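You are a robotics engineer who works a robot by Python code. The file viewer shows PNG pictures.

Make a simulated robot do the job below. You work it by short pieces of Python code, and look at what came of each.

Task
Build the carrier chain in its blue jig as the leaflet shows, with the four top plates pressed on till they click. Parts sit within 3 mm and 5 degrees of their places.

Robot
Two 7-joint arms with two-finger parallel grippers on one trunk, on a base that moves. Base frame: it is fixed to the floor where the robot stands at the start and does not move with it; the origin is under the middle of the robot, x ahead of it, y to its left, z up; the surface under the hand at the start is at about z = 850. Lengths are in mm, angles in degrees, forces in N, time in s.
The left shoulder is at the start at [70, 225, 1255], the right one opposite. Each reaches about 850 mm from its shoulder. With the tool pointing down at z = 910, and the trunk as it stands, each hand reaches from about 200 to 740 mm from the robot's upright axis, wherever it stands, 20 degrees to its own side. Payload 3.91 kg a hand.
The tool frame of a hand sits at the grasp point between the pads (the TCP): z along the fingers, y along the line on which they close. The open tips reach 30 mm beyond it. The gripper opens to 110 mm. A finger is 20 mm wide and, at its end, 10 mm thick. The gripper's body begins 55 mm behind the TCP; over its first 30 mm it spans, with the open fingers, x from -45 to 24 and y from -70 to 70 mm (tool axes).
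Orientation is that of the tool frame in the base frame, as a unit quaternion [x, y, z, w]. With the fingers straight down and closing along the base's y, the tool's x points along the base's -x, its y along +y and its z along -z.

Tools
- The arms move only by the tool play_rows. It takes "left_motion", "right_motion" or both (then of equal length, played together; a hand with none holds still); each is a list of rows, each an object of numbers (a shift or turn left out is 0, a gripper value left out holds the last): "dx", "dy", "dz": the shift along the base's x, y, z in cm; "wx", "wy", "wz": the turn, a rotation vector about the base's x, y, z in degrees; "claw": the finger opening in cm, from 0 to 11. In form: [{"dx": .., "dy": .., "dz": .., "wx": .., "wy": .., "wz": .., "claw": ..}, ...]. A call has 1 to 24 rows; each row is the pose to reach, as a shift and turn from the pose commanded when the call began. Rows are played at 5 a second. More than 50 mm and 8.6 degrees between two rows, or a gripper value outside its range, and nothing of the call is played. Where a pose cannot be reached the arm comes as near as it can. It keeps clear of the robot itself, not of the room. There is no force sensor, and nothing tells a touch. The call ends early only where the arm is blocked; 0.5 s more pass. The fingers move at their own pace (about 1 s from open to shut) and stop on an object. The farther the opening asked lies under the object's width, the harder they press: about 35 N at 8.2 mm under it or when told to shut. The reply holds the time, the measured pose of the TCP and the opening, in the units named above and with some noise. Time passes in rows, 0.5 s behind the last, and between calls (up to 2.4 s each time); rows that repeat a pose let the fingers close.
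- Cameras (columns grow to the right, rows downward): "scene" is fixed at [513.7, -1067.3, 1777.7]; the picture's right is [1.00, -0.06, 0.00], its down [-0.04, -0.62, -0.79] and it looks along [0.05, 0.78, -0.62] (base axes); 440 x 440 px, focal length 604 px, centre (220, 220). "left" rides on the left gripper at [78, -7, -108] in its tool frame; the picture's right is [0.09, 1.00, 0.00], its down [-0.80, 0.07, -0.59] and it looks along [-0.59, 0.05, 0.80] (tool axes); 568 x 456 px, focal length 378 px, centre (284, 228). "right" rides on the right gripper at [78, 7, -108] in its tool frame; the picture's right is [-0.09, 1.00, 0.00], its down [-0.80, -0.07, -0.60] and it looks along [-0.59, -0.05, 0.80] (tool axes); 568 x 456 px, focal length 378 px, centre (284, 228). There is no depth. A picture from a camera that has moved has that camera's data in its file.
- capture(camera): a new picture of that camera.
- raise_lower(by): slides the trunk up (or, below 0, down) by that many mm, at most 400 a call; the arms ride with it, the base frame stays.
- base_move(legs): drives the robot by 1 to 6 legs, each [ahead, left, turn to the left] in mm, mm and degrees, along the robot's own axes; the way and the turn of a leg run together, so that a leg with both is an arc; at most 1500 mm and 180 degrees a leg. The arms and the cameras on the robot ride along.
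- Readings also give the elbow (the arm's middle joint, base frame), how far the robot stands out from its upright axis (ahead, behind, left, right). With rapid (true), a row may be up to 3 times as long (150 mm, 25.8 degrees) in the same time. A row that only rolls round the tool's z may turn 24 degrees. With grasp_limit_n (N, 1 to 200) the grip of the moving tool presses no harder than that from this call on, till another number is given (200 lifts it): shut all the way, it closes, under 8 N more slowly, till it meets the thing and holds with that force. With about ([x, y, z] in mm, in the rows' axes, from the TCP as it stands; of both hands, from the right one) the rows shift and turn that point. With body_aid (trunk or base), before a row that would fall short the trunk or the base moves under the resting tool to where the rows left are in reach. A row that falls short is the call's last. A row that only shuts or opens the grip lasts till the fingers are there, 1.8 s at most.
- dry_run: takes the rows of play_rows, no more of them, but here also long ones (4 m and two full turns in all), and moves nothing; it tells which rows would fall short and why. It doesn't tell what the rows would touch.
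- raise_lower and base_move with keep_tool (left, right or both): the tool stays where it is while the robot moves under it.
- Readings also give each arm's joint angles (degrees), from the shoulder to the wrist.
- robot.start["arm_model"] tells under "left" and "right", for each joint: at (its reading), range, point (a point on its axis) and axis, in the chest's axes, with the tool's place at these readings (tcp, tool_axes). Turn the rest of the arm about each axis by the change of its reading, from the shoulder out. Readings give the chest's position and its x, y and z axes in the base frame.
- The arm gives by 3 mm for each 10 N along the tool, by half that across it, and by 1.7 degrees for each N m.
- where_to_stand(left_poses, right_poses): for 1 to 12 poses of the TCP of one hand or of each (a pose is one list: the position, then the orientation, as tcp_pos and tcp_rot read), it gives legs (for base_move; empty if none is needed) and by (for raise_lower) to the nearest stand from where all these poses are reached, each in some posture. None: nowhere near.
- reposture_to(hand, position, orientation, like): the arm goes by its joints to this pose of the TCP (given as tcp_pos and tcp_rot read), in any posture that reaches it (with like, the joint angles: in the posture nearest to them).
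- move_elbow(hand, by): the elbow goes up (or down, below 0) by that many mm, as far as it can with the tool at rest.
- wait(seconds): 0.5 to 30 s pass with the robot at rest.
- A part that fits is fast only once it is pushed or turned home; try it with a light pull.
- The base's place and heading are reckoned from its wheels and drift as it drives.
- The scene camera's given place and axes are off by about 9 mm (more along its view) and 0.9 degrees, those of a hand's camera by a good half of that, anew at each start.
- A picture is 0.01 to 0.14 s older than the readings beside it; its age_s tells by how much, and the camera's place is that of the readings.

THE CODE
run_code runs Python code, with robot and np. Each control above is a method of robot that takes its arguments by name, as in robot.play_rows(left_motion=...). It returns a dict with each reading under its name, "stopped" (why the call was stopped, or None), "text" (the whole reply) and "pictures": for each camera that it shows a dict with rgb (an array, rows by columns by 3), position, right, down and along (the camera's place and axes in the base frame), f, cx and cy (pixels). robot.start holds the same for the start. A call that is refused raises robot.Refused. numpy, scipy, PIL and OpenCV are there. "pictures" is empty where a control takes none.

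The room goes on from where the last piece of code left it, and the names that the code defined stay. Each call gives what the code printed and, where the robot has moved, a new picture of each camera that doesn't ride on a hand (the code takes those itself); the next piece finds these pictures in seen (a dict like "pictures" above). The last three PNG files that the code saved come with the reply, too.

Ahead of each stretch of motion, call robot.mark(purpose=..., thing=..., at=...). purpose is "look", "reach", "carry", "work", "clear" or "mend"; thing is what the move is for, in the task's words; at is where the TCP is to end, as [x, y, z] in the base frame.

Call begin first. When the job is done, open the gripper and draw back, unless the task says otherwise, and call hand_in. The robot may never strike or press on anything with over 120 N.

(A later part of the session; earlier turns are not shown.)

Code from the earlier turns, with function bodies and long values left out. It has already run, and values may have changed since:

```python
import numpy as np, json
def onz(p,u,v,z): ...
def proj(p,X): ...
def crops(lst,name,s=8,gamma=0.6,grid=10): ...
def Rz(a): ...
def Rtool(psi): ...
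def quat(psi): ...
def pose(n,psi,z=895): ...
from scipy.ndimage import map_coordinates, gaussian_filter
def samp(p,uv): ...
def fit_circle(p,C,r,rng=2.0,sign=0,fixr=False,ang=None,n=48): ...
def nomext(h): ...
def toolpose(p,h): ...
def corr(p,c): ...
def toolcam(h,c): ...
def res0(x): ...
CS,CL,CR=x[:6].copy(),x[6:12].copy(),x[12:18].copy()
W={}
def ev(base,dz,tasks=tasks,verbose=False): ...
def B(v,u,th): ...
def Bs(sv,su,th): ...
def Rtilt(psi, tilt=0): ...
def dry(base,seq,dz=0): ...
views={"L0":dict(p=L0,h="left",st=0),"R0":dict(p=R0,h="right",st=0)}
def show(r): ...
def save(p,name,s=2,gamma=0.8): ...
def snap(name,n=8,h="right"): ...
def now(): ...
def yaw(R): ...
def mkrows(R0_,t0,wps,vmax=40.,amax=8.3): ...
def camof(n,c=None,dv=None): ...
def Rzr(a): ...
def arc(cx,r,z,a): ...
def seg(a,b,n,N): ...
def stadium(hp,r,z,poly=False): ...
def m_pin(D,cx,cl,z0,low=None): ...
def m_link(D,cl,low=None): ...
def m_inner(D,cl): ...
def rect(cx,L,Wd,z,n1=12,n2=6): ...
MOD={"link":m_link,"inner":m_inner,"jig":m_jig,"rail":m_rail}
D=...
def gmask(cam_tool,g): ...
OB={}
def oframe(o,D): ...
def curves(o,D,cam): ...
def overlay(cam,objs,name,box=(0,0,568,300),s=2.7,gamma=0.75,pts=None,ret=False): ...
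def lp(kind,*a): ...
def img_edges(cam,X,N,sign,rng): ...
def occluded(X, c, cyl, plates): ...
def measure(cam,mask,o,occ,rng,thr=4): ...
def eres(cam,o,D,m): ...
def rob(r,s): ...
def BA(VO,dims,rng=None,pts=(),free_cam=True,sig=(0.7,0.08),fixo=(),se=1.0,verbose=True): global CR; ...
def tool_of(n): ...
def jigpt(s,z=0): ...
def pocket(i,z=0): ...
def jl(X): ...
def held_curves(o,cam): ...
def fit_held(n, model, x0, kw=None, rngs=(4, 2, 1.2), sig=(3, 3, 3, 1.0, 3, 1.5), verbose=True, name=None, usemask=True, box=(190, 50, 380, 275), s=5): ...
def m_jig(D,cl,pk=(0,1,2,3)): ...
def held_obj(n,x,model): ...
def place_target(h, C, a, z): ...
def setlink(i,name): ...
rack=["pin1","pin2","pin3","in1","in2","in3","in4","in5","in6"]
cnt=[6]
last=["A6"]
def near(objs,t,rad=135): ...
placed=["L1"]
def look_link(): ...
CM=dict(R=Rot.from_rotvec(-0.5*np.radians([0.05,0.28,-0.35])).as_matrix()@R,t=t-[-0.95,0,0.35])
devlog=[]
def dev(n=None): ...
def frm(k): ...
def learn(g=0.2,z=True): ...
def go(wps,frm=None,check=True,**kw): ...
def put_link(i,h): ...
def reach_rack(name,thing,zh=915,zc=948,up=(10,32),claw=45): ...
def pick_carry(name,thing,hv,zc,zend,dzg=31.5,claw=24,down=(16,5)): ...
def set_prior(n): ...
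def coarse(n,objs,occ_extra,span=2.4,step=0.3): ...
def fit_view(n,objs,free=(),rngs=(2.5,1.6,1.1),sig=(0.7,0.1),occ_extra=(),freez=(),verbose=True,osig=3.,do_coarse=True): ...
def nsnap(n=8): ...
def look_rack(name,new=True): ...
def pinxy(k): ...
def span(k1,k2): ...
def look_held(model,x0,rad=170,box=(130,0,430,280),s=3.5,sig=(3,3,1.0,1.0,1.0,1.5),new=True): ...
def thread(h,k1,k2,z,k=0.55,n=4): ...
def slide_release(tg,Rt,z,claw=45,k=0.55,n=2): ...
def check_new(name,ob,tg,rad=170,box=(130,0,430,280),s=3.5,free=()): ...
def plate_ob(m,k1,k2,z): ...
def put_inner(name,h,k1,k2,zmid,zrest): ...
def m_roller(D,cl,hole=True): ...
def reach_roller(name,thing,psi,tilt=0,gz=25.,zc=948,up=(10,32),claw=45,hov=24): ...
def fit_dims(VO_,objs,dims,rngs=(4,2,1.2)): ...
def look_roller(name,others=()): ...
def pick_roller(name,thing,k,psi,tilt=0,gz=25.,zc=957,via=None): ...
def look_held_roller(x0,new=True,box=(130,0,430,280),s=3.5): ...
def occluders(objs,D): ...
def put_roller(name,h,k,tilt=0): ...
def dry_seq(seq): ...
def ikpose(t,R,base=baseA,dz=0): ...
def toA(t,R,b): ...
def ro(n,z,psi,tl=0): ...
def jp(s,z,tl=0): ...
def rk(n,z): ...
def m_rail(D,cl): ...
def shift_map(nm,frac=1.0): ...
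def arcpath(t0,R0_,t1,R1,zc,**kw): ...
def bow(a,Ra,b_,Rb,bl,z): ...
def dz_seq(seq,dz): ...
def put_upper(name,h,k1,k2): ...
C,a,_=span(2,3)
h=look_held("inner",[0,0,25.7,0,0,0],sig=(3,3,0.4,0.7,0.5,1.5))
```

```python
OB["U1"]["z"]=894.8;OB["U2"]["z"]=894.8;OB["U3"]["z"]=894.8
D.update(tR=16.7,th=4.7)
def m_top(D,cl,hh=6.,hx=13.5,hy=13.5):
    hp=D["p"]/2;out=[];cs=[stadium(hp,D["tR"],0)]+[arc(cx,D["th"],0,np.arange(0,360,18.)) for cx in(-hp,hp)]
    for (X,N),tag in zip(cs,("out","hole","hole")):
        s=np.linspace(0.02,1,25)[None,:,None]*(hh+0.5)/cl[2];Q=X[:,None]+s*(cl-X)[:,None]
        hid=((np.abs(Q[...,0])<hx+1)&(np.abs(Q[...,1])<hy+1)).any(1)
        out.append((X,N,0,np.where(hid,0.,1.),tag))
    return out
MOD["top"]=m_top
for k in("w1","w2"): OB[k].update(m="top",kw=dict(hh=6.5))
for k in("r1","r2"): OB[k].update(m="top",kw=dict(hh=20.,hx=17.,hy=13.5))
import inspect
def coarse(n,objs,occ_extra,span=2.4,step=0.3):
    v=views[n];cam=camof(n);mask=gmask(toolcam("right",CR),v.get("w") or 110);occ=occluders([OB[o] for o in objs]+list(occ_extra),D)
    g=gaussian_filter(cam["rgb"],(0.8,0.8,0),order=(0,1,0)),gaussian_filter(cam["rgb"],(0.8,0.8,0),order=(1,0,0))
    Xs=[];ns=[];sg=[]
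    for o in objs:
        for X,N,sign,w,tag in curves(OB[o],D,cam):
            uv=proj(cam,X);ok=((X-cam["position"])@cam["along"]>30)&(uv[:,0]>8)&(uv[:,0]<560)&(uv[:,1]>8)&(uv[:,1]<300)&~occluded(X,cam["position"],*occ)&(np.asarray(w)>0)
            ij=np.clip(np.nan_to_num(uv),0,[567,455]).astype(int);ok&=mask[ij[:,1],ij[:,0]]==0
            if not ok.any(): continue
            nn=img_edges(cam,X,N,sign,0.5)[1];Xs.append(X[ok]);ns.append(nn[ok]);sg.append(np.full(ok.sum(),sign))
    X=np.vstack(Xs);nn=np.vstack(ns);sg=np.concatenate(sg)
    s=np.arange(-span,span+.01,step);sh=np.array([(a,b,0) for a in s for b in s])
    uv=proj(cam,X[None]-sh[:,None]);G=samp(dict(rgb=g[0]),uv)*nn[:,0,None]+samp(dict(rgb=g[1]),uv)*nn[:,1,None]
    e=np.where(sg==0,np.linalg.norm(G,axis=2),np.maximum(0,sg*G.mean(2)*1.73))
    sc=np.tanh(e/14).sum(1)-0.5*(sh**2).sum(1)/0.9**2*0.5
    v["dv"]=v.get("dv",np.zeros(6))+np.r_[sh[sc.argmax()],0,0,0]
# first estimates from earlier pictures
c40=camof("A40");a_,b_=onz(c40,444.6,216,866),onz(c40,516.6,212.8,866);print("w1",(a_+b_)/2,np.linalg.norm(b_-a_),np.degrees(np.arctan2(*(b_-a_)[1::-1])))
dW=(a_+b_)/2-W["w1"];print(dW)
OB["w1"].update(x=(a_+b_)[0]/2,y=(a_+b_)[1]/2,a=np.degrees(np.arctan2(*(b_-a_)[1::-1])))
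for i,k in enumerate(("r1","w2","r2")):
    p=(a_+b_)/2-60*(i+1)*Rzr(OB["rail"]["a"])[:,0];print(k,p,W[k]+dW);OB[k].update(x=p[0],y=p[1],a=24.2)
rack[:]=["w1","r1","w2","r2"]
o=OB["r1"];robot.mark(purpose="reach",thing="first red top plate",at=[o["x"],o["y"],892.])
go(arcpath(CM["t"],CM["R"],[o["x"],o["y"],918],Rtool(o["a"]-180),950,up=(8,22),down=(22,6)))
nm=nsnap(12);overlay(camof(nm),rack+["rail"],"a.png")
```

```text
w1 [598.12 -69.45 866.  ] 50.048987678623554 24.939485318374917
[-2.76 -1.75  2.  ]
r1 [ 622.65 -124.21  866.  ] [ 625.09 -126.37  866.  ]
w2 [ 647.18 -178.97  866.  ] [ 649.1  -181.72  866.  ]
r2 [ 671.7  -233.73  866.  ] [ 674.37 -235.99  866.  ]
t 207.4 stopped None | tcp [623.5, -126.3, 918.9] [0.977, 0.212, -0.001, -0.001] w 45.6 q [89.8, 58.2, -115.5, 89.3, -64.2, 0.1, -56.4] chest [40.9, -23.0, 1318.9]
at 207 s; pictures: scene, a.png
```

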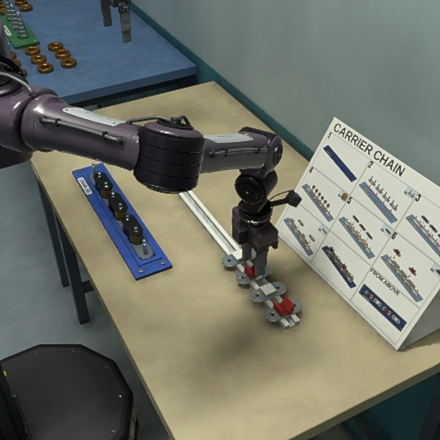

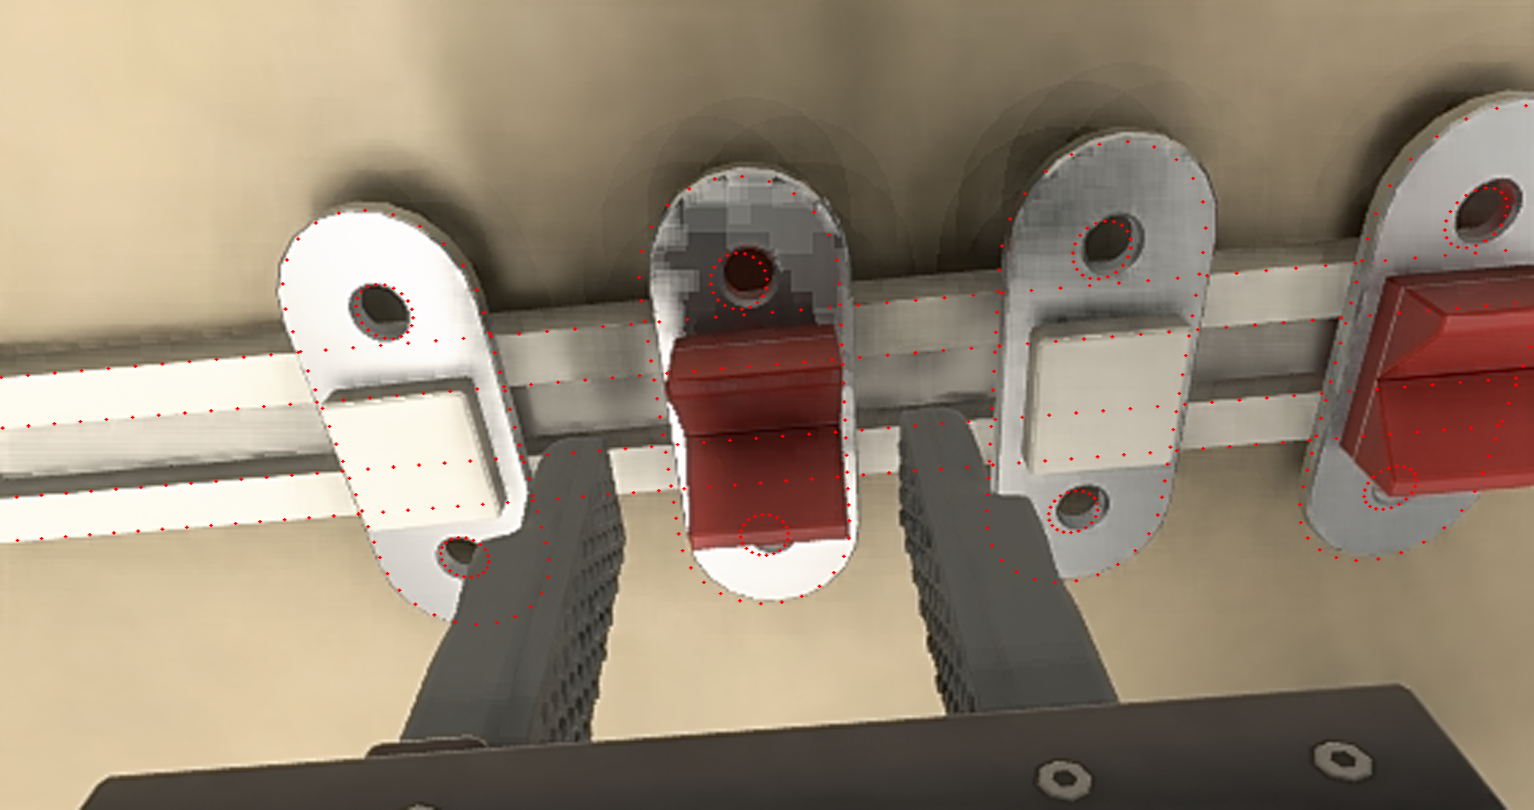

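```python
D["zt"]=866.1;D["th"]=5.0
for k in rack: OB[k]["z"]="zt"
cam=fit_view(nm,rack+["rail"],free=rack,osig=2.,rngs=(6,4,2.5,1.5))
print(devlog[-1])
M=BA({"A40":["w1","in6","in5","jig","L4"],nm:rack+["rail"]},dict(tR=(16.8,1),th=(5,1),zt=(866.1,2)),rng=1.5,free_cam=False,fixo=["rail","jig","L4","in5"],sig=(1.2,0.12))
cam=camof(nm);overlay(cam,rack+["rail"],"a.png",box=(90,20,568,250),s=3.2)
crops([(cam,235,105,330,215)],"b.png",s=10,gamma=0.7)
```

```text
A66 dv-prior [-0.05  0.42  0.52 -0.03 -0.   -0.08] sd [0.27 0.53 0.29] tool [ 622.78 -124.61  918.62] {'w1': (47, 0.18), 'r1': (56, 0.31), 'w2': (55, 0.27), 'r2': (51, 0.19), 'rail': (93, 0.14)}
   w1 [597.51 -68.37 866.1 ] 25.5
   r1 [ 623.64 -125.17  866.1 ] 23.72
   w2 [ 648.22 -180.17  866.1 ] 24.15
   r2 [ 673.01 -235.05  866.1 ] 24.32
('A65', array([ 0.21,  0.33, -0.48]), array([ 0.26, -0.14,  0.14]))
cost 26.4 CR [ 0.13  3.44 -9.82  0.04  0.44  0.4 ] +- [3.   3.   6.   0.45 0.45 0.45]
A40 [ 0.21 -0.15 -0.62 -0.    0.03  0.04]
A66 [ 0.34  0.17  0.68 -0.03 -0.   -0.07]
{'tR': (16.59, 0.1), 'th': (5.05, 0.06), 'zt': (865.86, 0.37)}
{'in6': (574.9, -16.57, 24.3), 'r1': (623.8, -125.82, 23.91), 'r2': (673.09, -235.47, 24.24), 'w1': (597.73, -69.07, 25.53), 'w2': (648.35, -180.68, 24.01)}
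{'A40/w1': (66, 0.54), 'A40/in6': (83, 0.27), 'A40/in5': (32, 0.49), 'A40/jig': (45, 0.2), 'A40/L4': (58, 0.22), 'A66/w1': (47, 0.12), 'A66/r1': (56, 0.24), 'A66/w2': (55, 0.27), 'A66/r2': (51, 0.11), 'A66/rail': (94, 0.11)}
at 207 s; pictures: a.png, b.png
```

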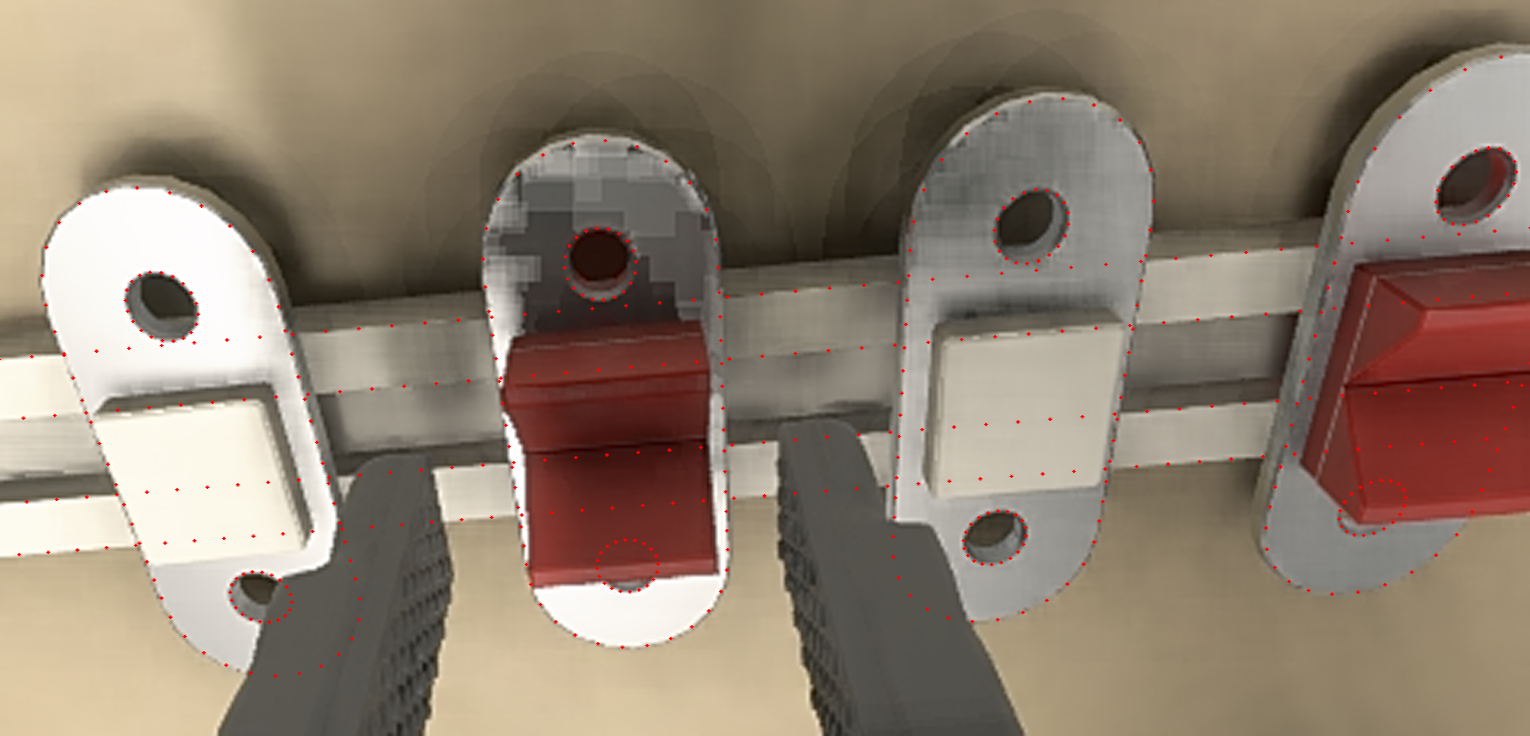

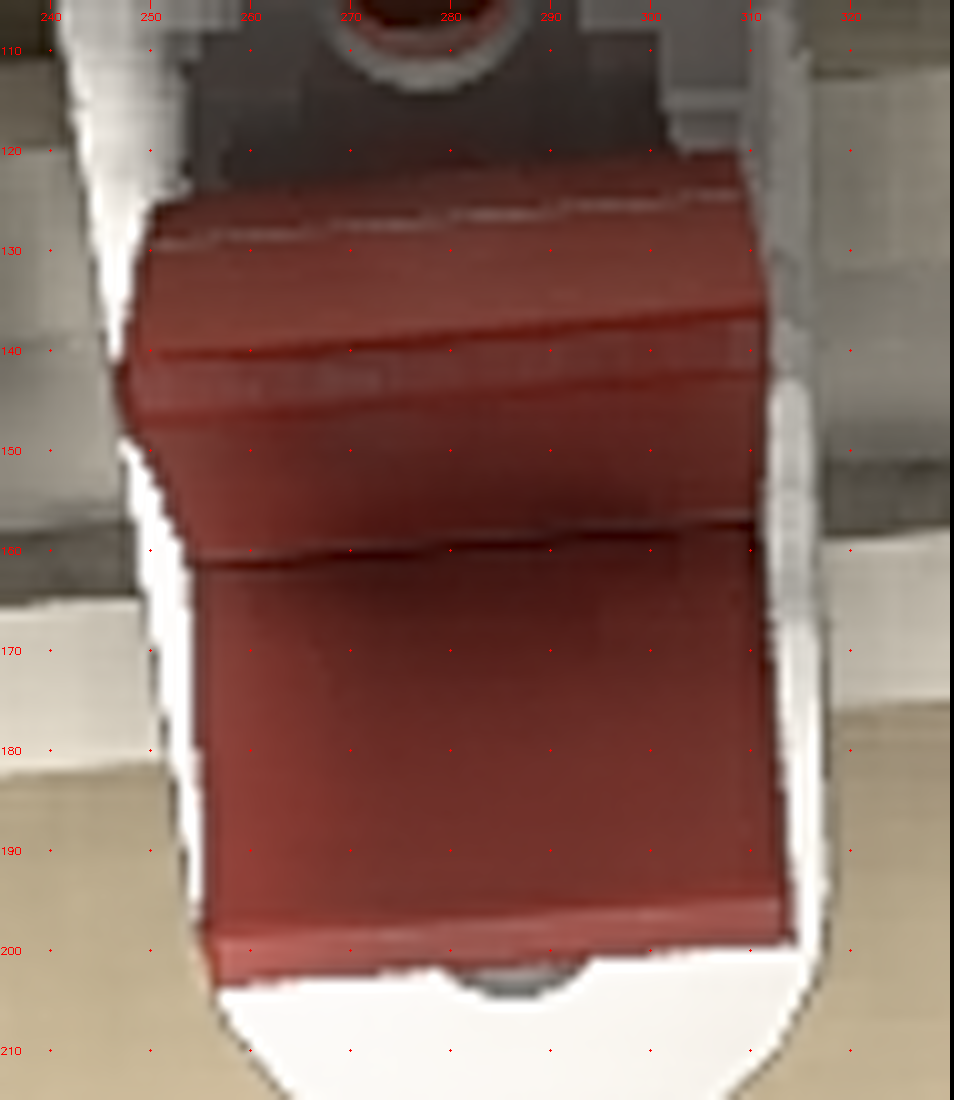

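```python
R_,t_=oframe(OB["r1"],D)
def loc(u,v,z): return R_.T@(onz(cam,u,v,t_[2]+z)-t_)
a_,b_=loc(250.3,125.3,0),loc(308.8,120.2,0);print(a_,b_);Wd=abs(a_[1]-b_[1])
from scipy.optimize import brentq
for nme,p1,p2 in(("ridge out",(246.6,142),(311.7,136)),("ridge in",(247.3,147.7),(311.7,141.6)),("V",(254.2,162.2),(310.5,157)),("far in",(255.3,199),(314.2,194.7)),("far out",(256.6,204),(314.6,199.3))):
    z=brentq(lambda z:abs(loc(*p1,z)[1]-loc(*p2,z)[1])-Wd,-20,60);print(nme,loc(*p1,z),loc(*p2,z))
R_,t_=oframe(OB["w2"],D)
for z in(0,6): print([loc(90+u/3.2,20+v/3.2,z) for u,v in((943,336),(1123,322),(1099,484),(932,497))])
crops([(cam,395,70,435,110),(cam,258,82,298,122),(views["A41"]["p"],322,14,362,54)],"b.png",s=12,gamma=0.6)
```

```text
[15.58 13.65  0.  ] [ 15.74 -13.69   0.  ]
ridge out [16.7  13.72 21.44] [ 17.06 -13.62  21.44]
ridge in [14.06 13.8  21.28] [ 14.51 -13.54  21.28]
V [-1.43 13.77  4.04] [ -0.99 -13.56   4.04]
far in [-11.6   13.61  21.4 ] [-11.61 -13.73  21.4 ]
far out [-14.94  13.46  20.53] [-14.68 -13.88  20.53]
[array([10.27, 11.05,  0.  ]), array([ 10.16, -14.94,   0.  ]), array([-16.39, -15.5 ,   0.  ]), array([-16.43,  10.77,   0.  ])]
[array([12.75, 12.57,  6.  ]), array([ 12.64, -12.51,   6.  ]), array([-12.97, -13.05,   6.  ]), array([-13.01,  12.3 ,   6.  ])]
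at 207 s; pictures: b.png
```

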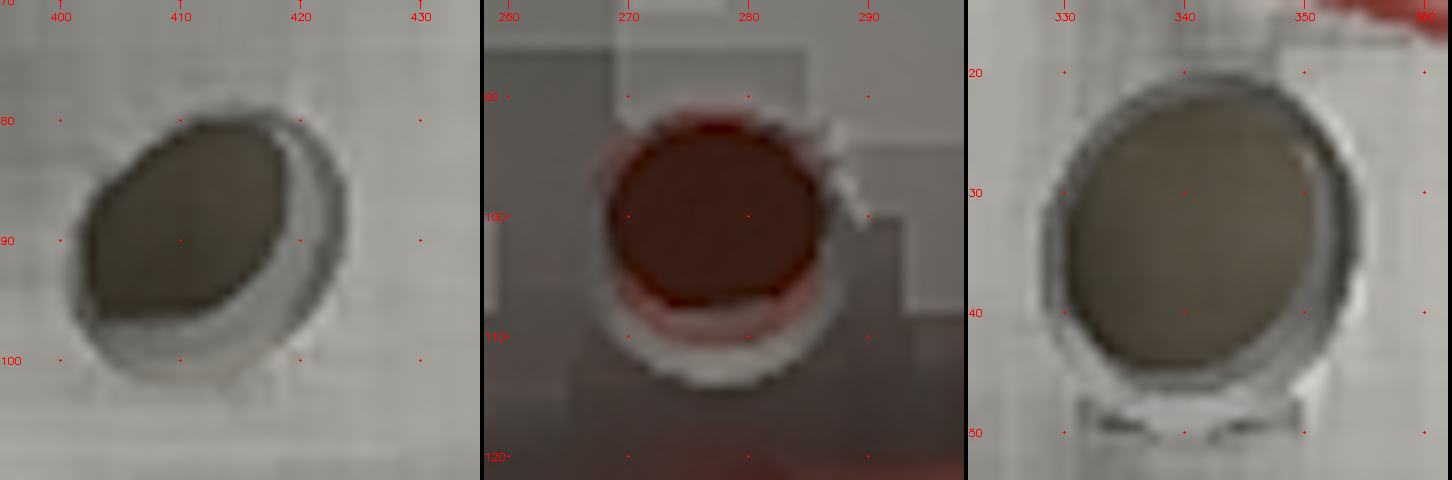

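```python
KR=dict(hh=21.5,hx=16.,hy=13.5);KW=dict(hh=6.2,hx=13.,hy=13.)
for k in("r1","r2"): OB[k]["kw"]=KR
for k in("w1","w2"): OB[k]["kw"]=KW
D["zt"]=866.05
learn()
def top_occ(nm,h,kw):
    ho=held_obj(nm,h,"top");ho["kw"]=kw
    ex=[dict(m="roller",R=ho["R"],t=ho["t"]+ho["R"]@[sx,sy,kw["hh"]]) for sx in(-6,6) for sy in(-3,3)] if kw["hh"]>10 else []
    return ho,[ho]+ex
def look_top(x0,kw,sig=(3,3,0.4,0.7,0.5,1.5),new=True,box=(170,20,400,280),s=4.2,lrn=True,vsig=(0.7,0.1),name="a.png",free=()):
    nm=nsnap(12) if new else last[0]
    if vsig[0]>1: # in contact: trust the readings, not the command
        v=views[nm];v["dv0"]=np.r_[0.5*(np.array(v["rd"]["right_tcp_pos"])-toolpose(v["p"],"right")[1]),0,0,0];v["dv"]=v["dv0"].copy()
    h=fit_held(nm,"top",x0,sig=sig,kw=kw)
    objs=["jig"]+near(placed,tool_of(nm)[1],170);ho,occ=top_occ(nm,h,kw)
    cam=fit_view(nm,objs,occ_extra=occ,sig=vsig,free=free,osig=0.3);ho,occ=top_occ(nm,h,kw)
    overlay(cam,["jig"]+[o for o in objs if o[0]=="L"]+[ho],name,box=box,s=s,gamma=0.7)
    print("plate top",ho["t"],"tool-CM",tool_of(nm)[1]-CM["t"])
    if new and lrn: learn()
    return h
C,a,_=span(1,2)
pick_carry("r1","first red top plate onto link 1",C+[0,0,937],953,926,down=(9,3))
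h=look_top([0,0,25.7,0,0,0],KR)
```

```text
dev [ 0.2  -1.03  0.16] [0.03 0.08 0.17]
t 209.2 stopped None | tcp [621.9, -126.0, 894.3] [0.978, 0.208, 0.002, 0.0] w 33.4 q [86.5, 56.8, -115.9, 87.1, -60.9, -0.8, -56.5] chest [40.9, -23.1, 1318.9]
t 214.1 stopped None | tcp [254.8, 254.4, 938.5] [0.546, 0.838, -0.001, 0.002] w 33.4 q [88.3, -17.3, -110.2, 84.2, -70.3, 0.1, -75.2] chest [39.5, -20.3, 1315.3]
held [ 1.47  0.21 26.08 -0.09  0.57 -0.07] +- [0.17 0.18 0.33 0.68 0.33 0.45] 47 0.31
A67 dv-prior [ 0.82 -0.03 -0.25 -0.   -0.01 -0.  ] sd [0.15 0.18 0.46] tool [255.63 255.28 937.14] {'jig': (58, 0.14), 'L1': (12, 0.37), 'U1': (8, 0.24)}
plate top [255.29 256.74 911.06] tool-CM [-0.07 -0.93  0.14]
dev [-0.07 -0.93  0.14] [ 0.07 -0.12 -0.32]
at 214 s; pictures: scene, a.png
```

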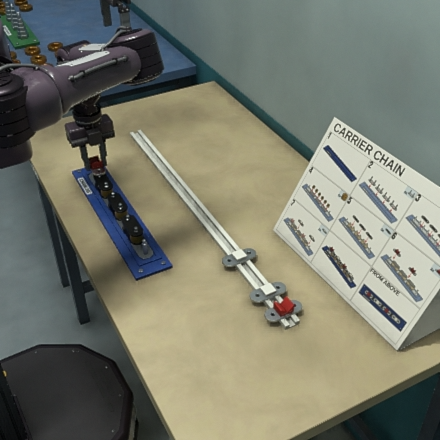

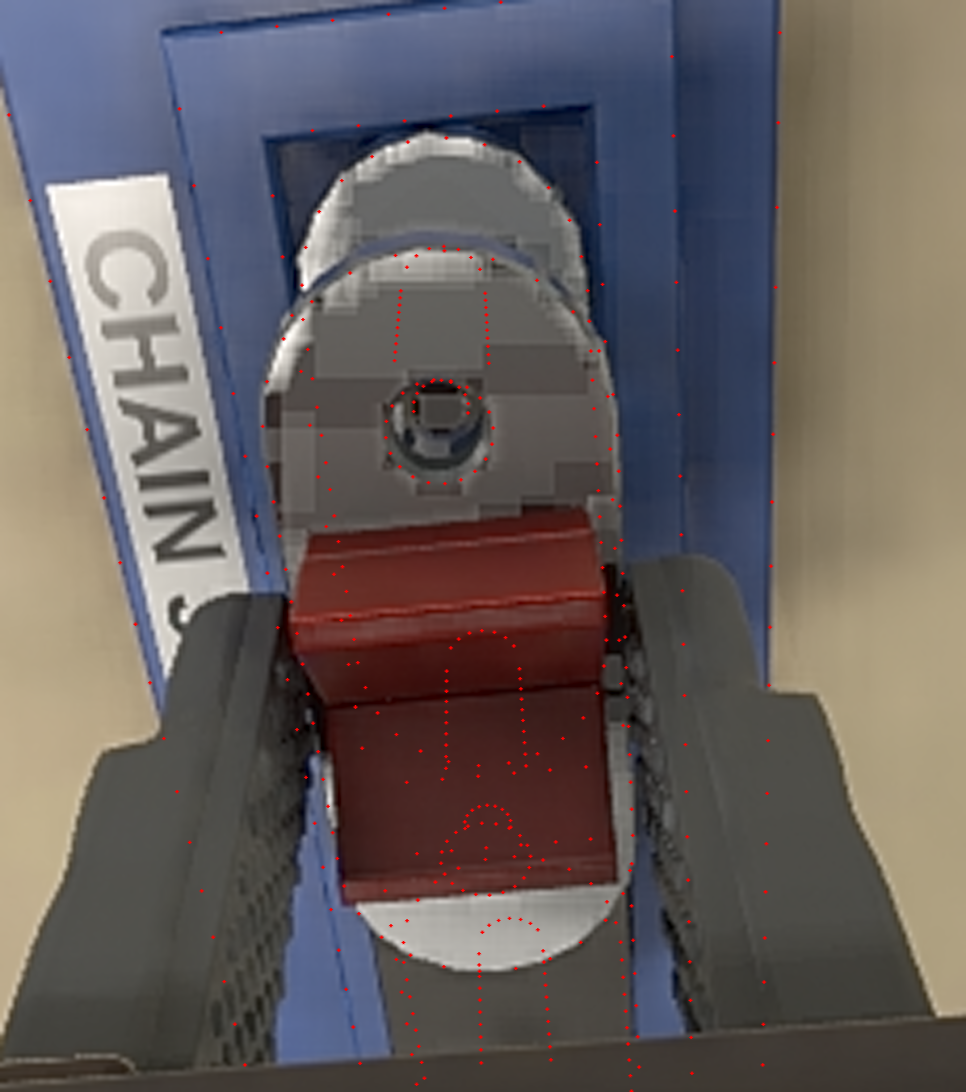

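```python
h[5]=0.1;h[1]=0.1
Rt,tg=thread(h,1,2,903.3+h[2],n=3)
h2=look_top(h,KR,sig=(3,3,1.,0.7,1.,1.5),lrn=False);print("off",tool_of(last[0])[1]-tg)
crops([(views[last[0]]["p"],250,95,305,150)],"b.png",s=12,gamma=0.7)
```

```text
correction [ 0.58 -0.45 -7.76] 0.5005122822323216
t 215.2 stopped None | tcp [254.0, 253.4, 928.5] [0.542, 0.84, -0.001, 0.0] w 33.4 q [87.5, -17.3, -111.3, 83.7, -69.3, -0.4, -76.1] chest [39.3, -20.0, 1315.3]
held [ 1.48  0.17 26.33 -0.1   0.54 -0.04] +- [0.27 0.16 0.57 0.69 0.46 0.37] 44 0.31
A68 dv-prior [ 1.45  0.14 -0.23  0.01 -0.05 -0.03] sd [0.11 0.15 0.4 ] tool [256.52 254.57 928.75] {'jig': (53, 0.14), 'L1': (22, 0.41), 'U1': (10, 0.01)}
plate top [256.09 256.   902.43] tool-CM [ 0.28 -0.67 -0.56]
off [ 0.31 -0.26 -0.63]
at 215 s; pictures: scene, a.png, b.png
```

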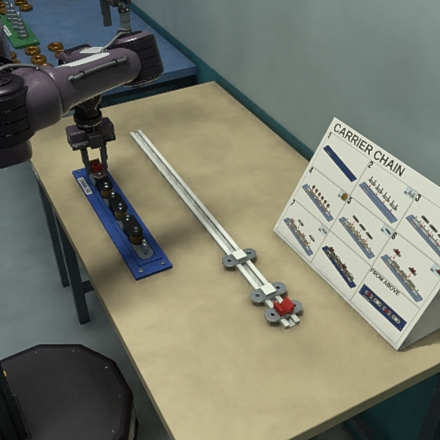

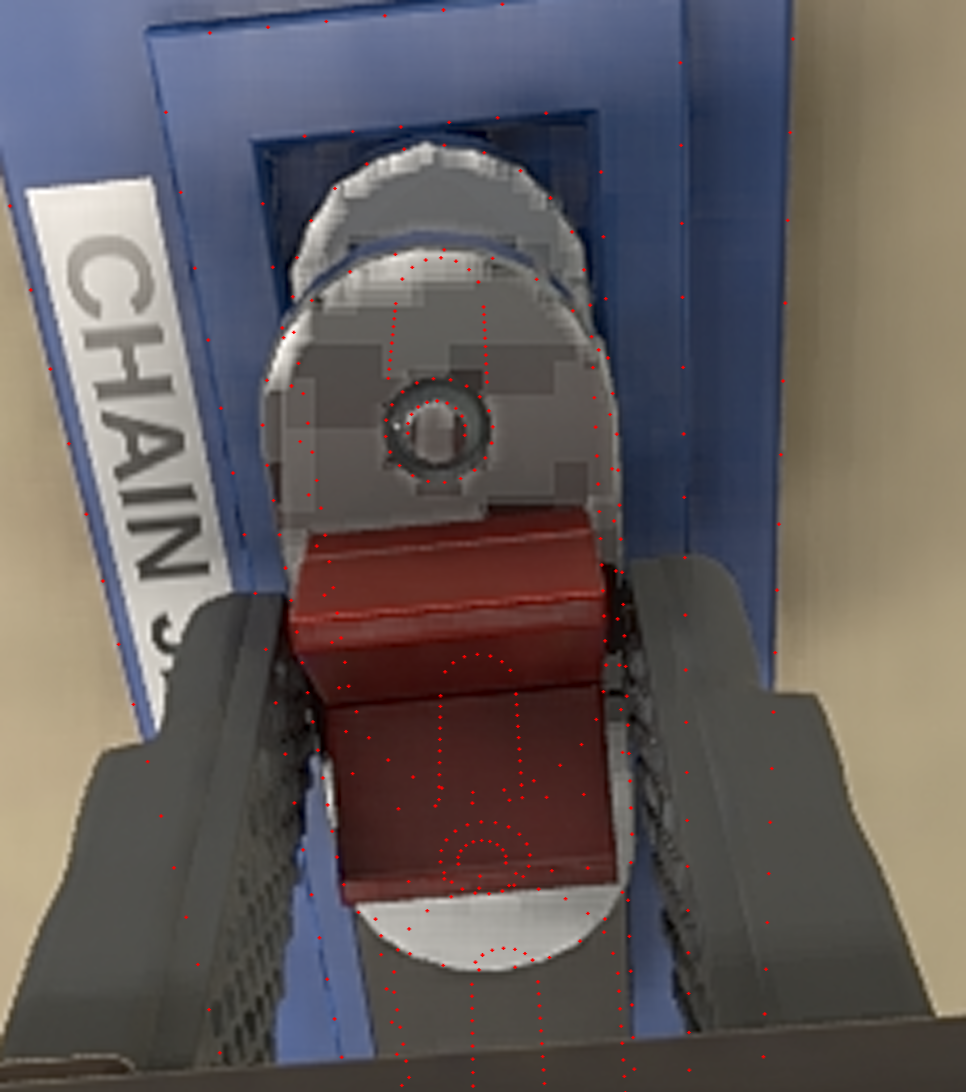

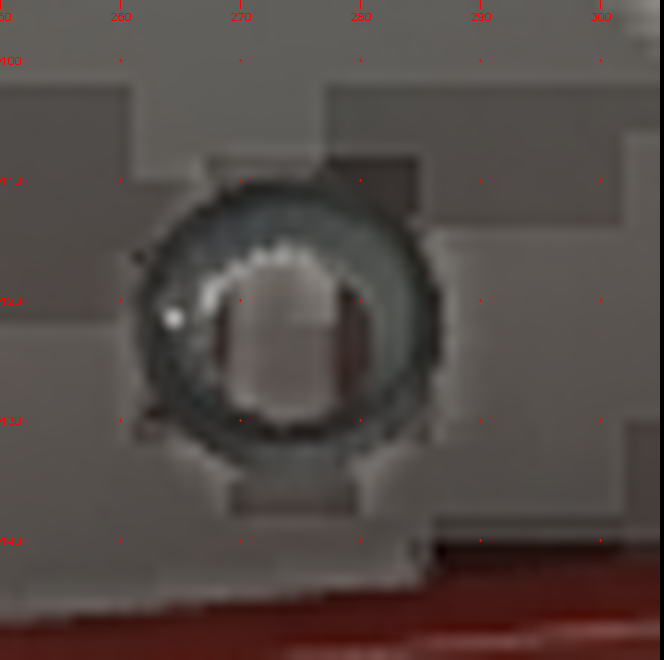

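```python
z_start=CM["t"][2];P_start=CM["t"].copy()
robot.mark(purpose="work",thing="press the first red top plate till it clicks",at=[float(P_start[0]),float(P_start[1]),926.])
r=go([dict(t=P_start-[0,0,11],n=4),dict(t=P_start-[0,0,11])])
print(r["text"][:300])
h3=look_top(h2,KR,sig=(3,3,2.,0.7,1.5,1.5),lrn=False,vsig=(1.5,0.1))
crops([(views[f"A{cnt[0]-1}"]["p"],250,95,305,150),(views[last[0]]["p"],250,95,305,150)],"b.png",s=12,gamma=0.7)
```

```text
t 216.2 stopped None | tcp [253.7, 253.1, 925.9] [0.542, 0.841, 0.0, 0.0] w 33.8 q [87.1, -17.6, -111.7, 82.8, -69.0, -0.4, -76.7] chest [36.7, -22.1, 1316.3]
time: 216.2
left_tcp_pos: [331.2, 409.2, 1228.4]
left_tcp_rot: [-0.232, 0.973, -0.001, 0.0]
left_gripper_width: 109.7
left_joint angles: [-26.6, 142.8, 37.4, 107.1, -71.4, 42.3, 144.0]
left_elbow: [29.3, 422.1, 1528.4]
right_tcp_pos: [253.7, 253.1, 925.9]
right_tcp_rot: [0.542, 0.841, 0.0, 0.0]
righ
held [ 1.23  0.16 26.06 -0.13  0.36 -0.1 ] +- [0.32 0.16 0.71 0.68 0.56 0.36] 44 0.22
A69 dv-prior [ 2.24  1.45 -0.21  0.   -0.04 -0.07] sd [0.12 0.16 0.47] tool [256.47 254.76 925.98] {'jig': (53, 0.15), 'L1': (26, 0.39), 'U1': (10, 0.13)}
plate top [256.14 255.97 899.92] tool-CM [ 0.23 -0.48  7.66]
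at 216 s; pictures: scene, a.png, b.png
```

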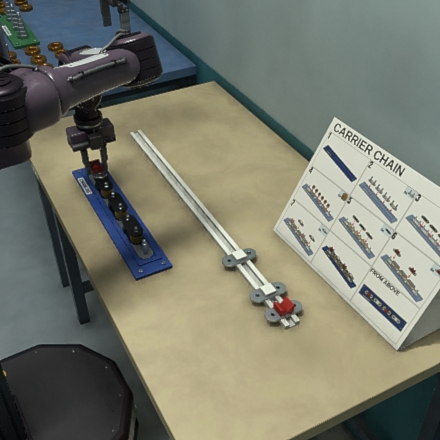

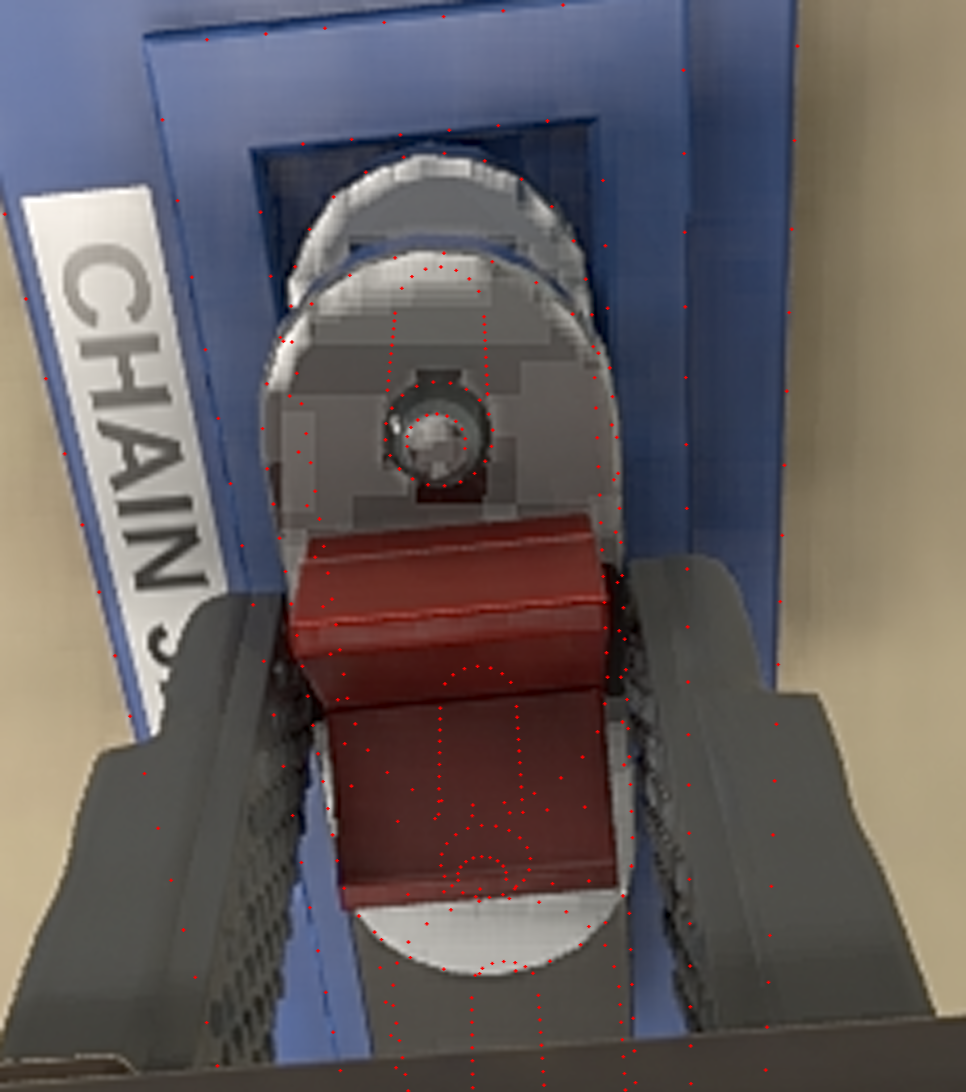

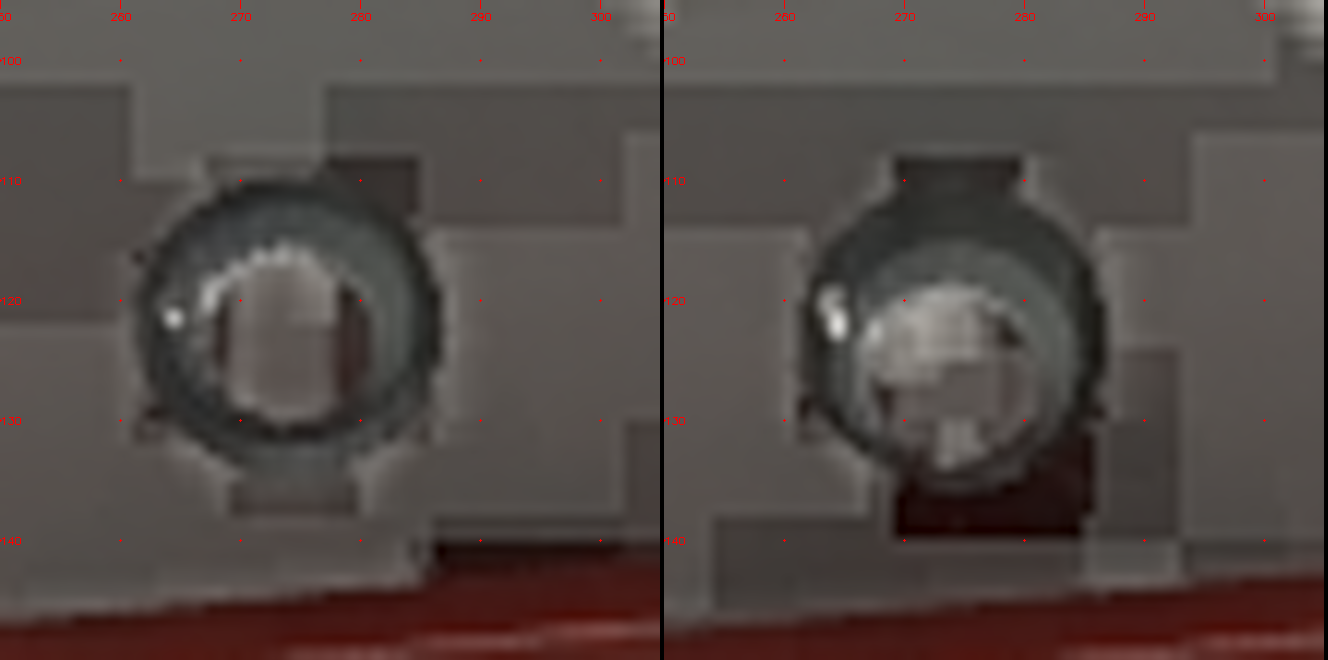

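```python
r=go([dict(t=P_start-[0,0,17],n=3),dict(t=P_start-[0,0,17])])
h4=look_top(h3,KR,sig=(3,3,2.,0.7,1.5,1.5),lrn=False,vsig=(1.5,0.1))
crops([(views[f"A{cnt[0]-1}"]["p"],250,95,305,150),(views[last[0]]["p"],250,95,305,150)],"b.png",s=12,gamma=0.7)
```

```text
t 217.1 stopped None | tcp [254.5, 252.9, 921.4] [0.542, 0.841, 0.0, 0.0] w 33.6 q [86.6, -17.8, -112.2, 82.1, -68.5, -0.5, -77.0] chest [36.7, -22.3, 1316.0]
held [ 2.05  0.33 24.43 -0.13  1.43 -0.1 ] +- [0.35 0.38 0.85 0.69 0.71 0.88] 33 0.49
A70 dv-prior [ 1.41  1.44 -0.41 -0.01 -0.01 -0.04] sd [0.11 0.16 0.45] tool [256.49 254.95 921.02] {'jig': (54, 0.15), 'L1': (23, 0.39), 'U1': (7, 0.1)}
plate top [255.91 257.02 896.6 ] tool-CM [ 0.25 -0.29  8.71]
at 217 s; pictures: scene, a.png, b.png
```

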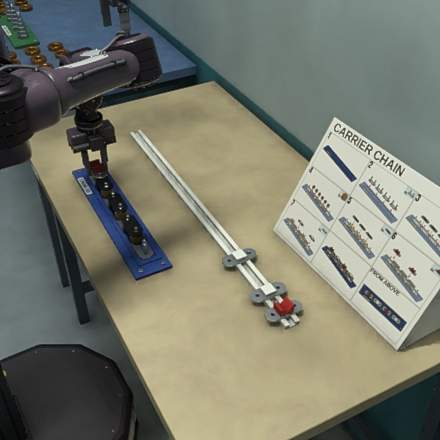

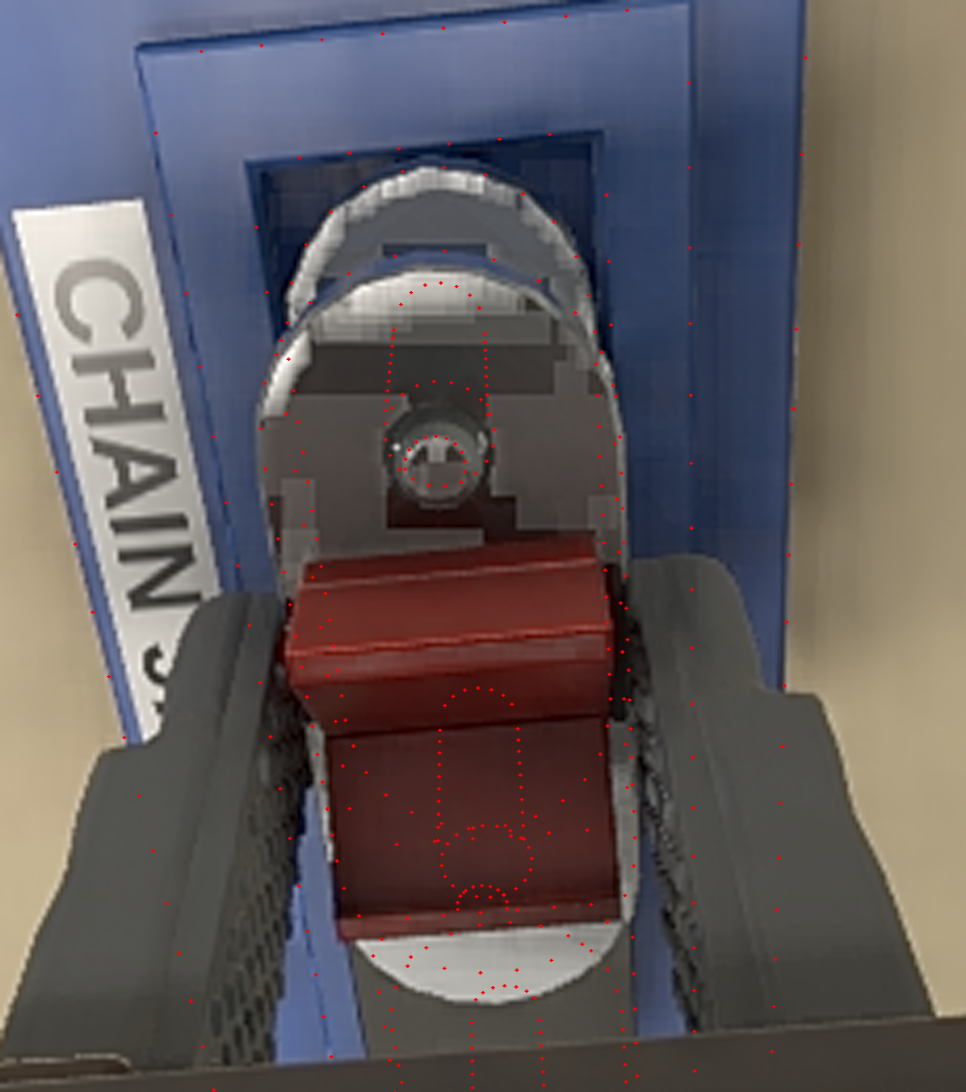

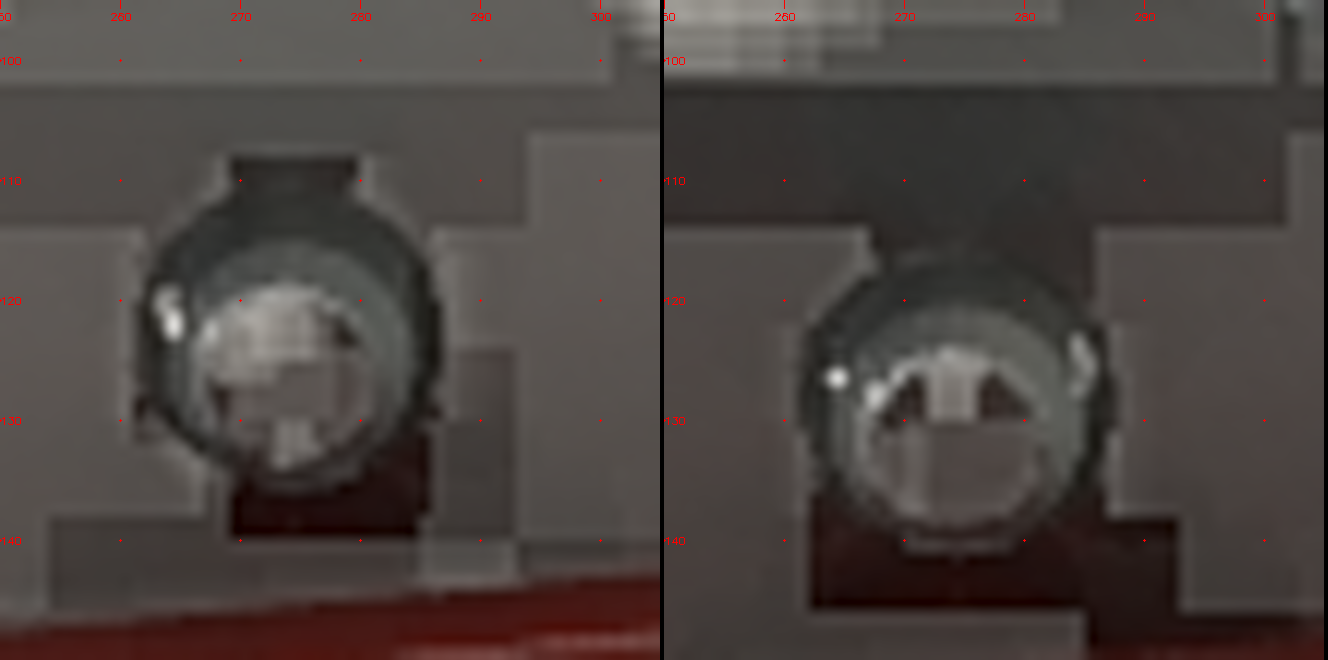

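```python
h4=fit_held(last[0],"top",[1.3,0.1,21,0,0.4,0],sig=(3,1,2.,0.7,1.,.5),kw=KR);print(oframe(held_obj(last[0],h4,"top"),D)[1])
zc_=tool_of(last[0])[1][2];P=np.r_[CM["t"][:2],zc_]
robot.mark(purpose="work",thing="try the first red top plate with a light pull",at=(P+[0,0,3]).tolist())
r=go([dict(t=P,n=2),dict(t=P+[0,0,3],n=2)])
h5=look_top(h4,KR,sig=(3,1,1.5,0.7,1.,.5),lrn=False,vsig=(1.5,0.1))
crops([(views[f"A{cnt[0]-1}"]["p"],250,100,305,155),(views[last[0]]["p"],250,100,305,155)],"b.png",s=12,gamma=0.7)
crops([(views[f"A{cnt[0]-1}"]["p"],220,40,330,110),(views[last[0]]["p"],220,40,330,110)],"c.png",s=7,gamma=0.7)
```

```text
held [ 0.99  0.08 21.16 -0.    0.47 -0.08] +- [0.31 0.14 0.68 0.66 0.52 0.3 ] 40 0.14
[256.13 255.94 899.86]
t 218.1 stopped None | tcp [254.7, 252.8, 921.9] [0.542, 0.84, 0.001, -0.001] w 33.3 q [86.8, -17.3, -112.0, 83.2, -68.6, -0.8, -76.5] chest [38.8, -19.2, 1314.4]
held [ 0.93  0.16 21.39 -0.07  0.35 -0.05] +- [0.29 0.14 0.62 0.67 0.48 0.31] 43 0.22
A71 dv-prior [ 1.68  1.58 -0.49  0.01 -0.04 -0.03] sd [0.12 0.17 0.53] tool [256.66 254.7  921.32] {'jig': (51, 0.17), 'L1': (20, 0.49), 'U1': (5, 0.04)}
plate top [256.39 255.68 899.93] tool-CM [ 0.42 -0.54 -2.71]
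at 218 s; pictures: scene, a.png, b.png, c.png
```

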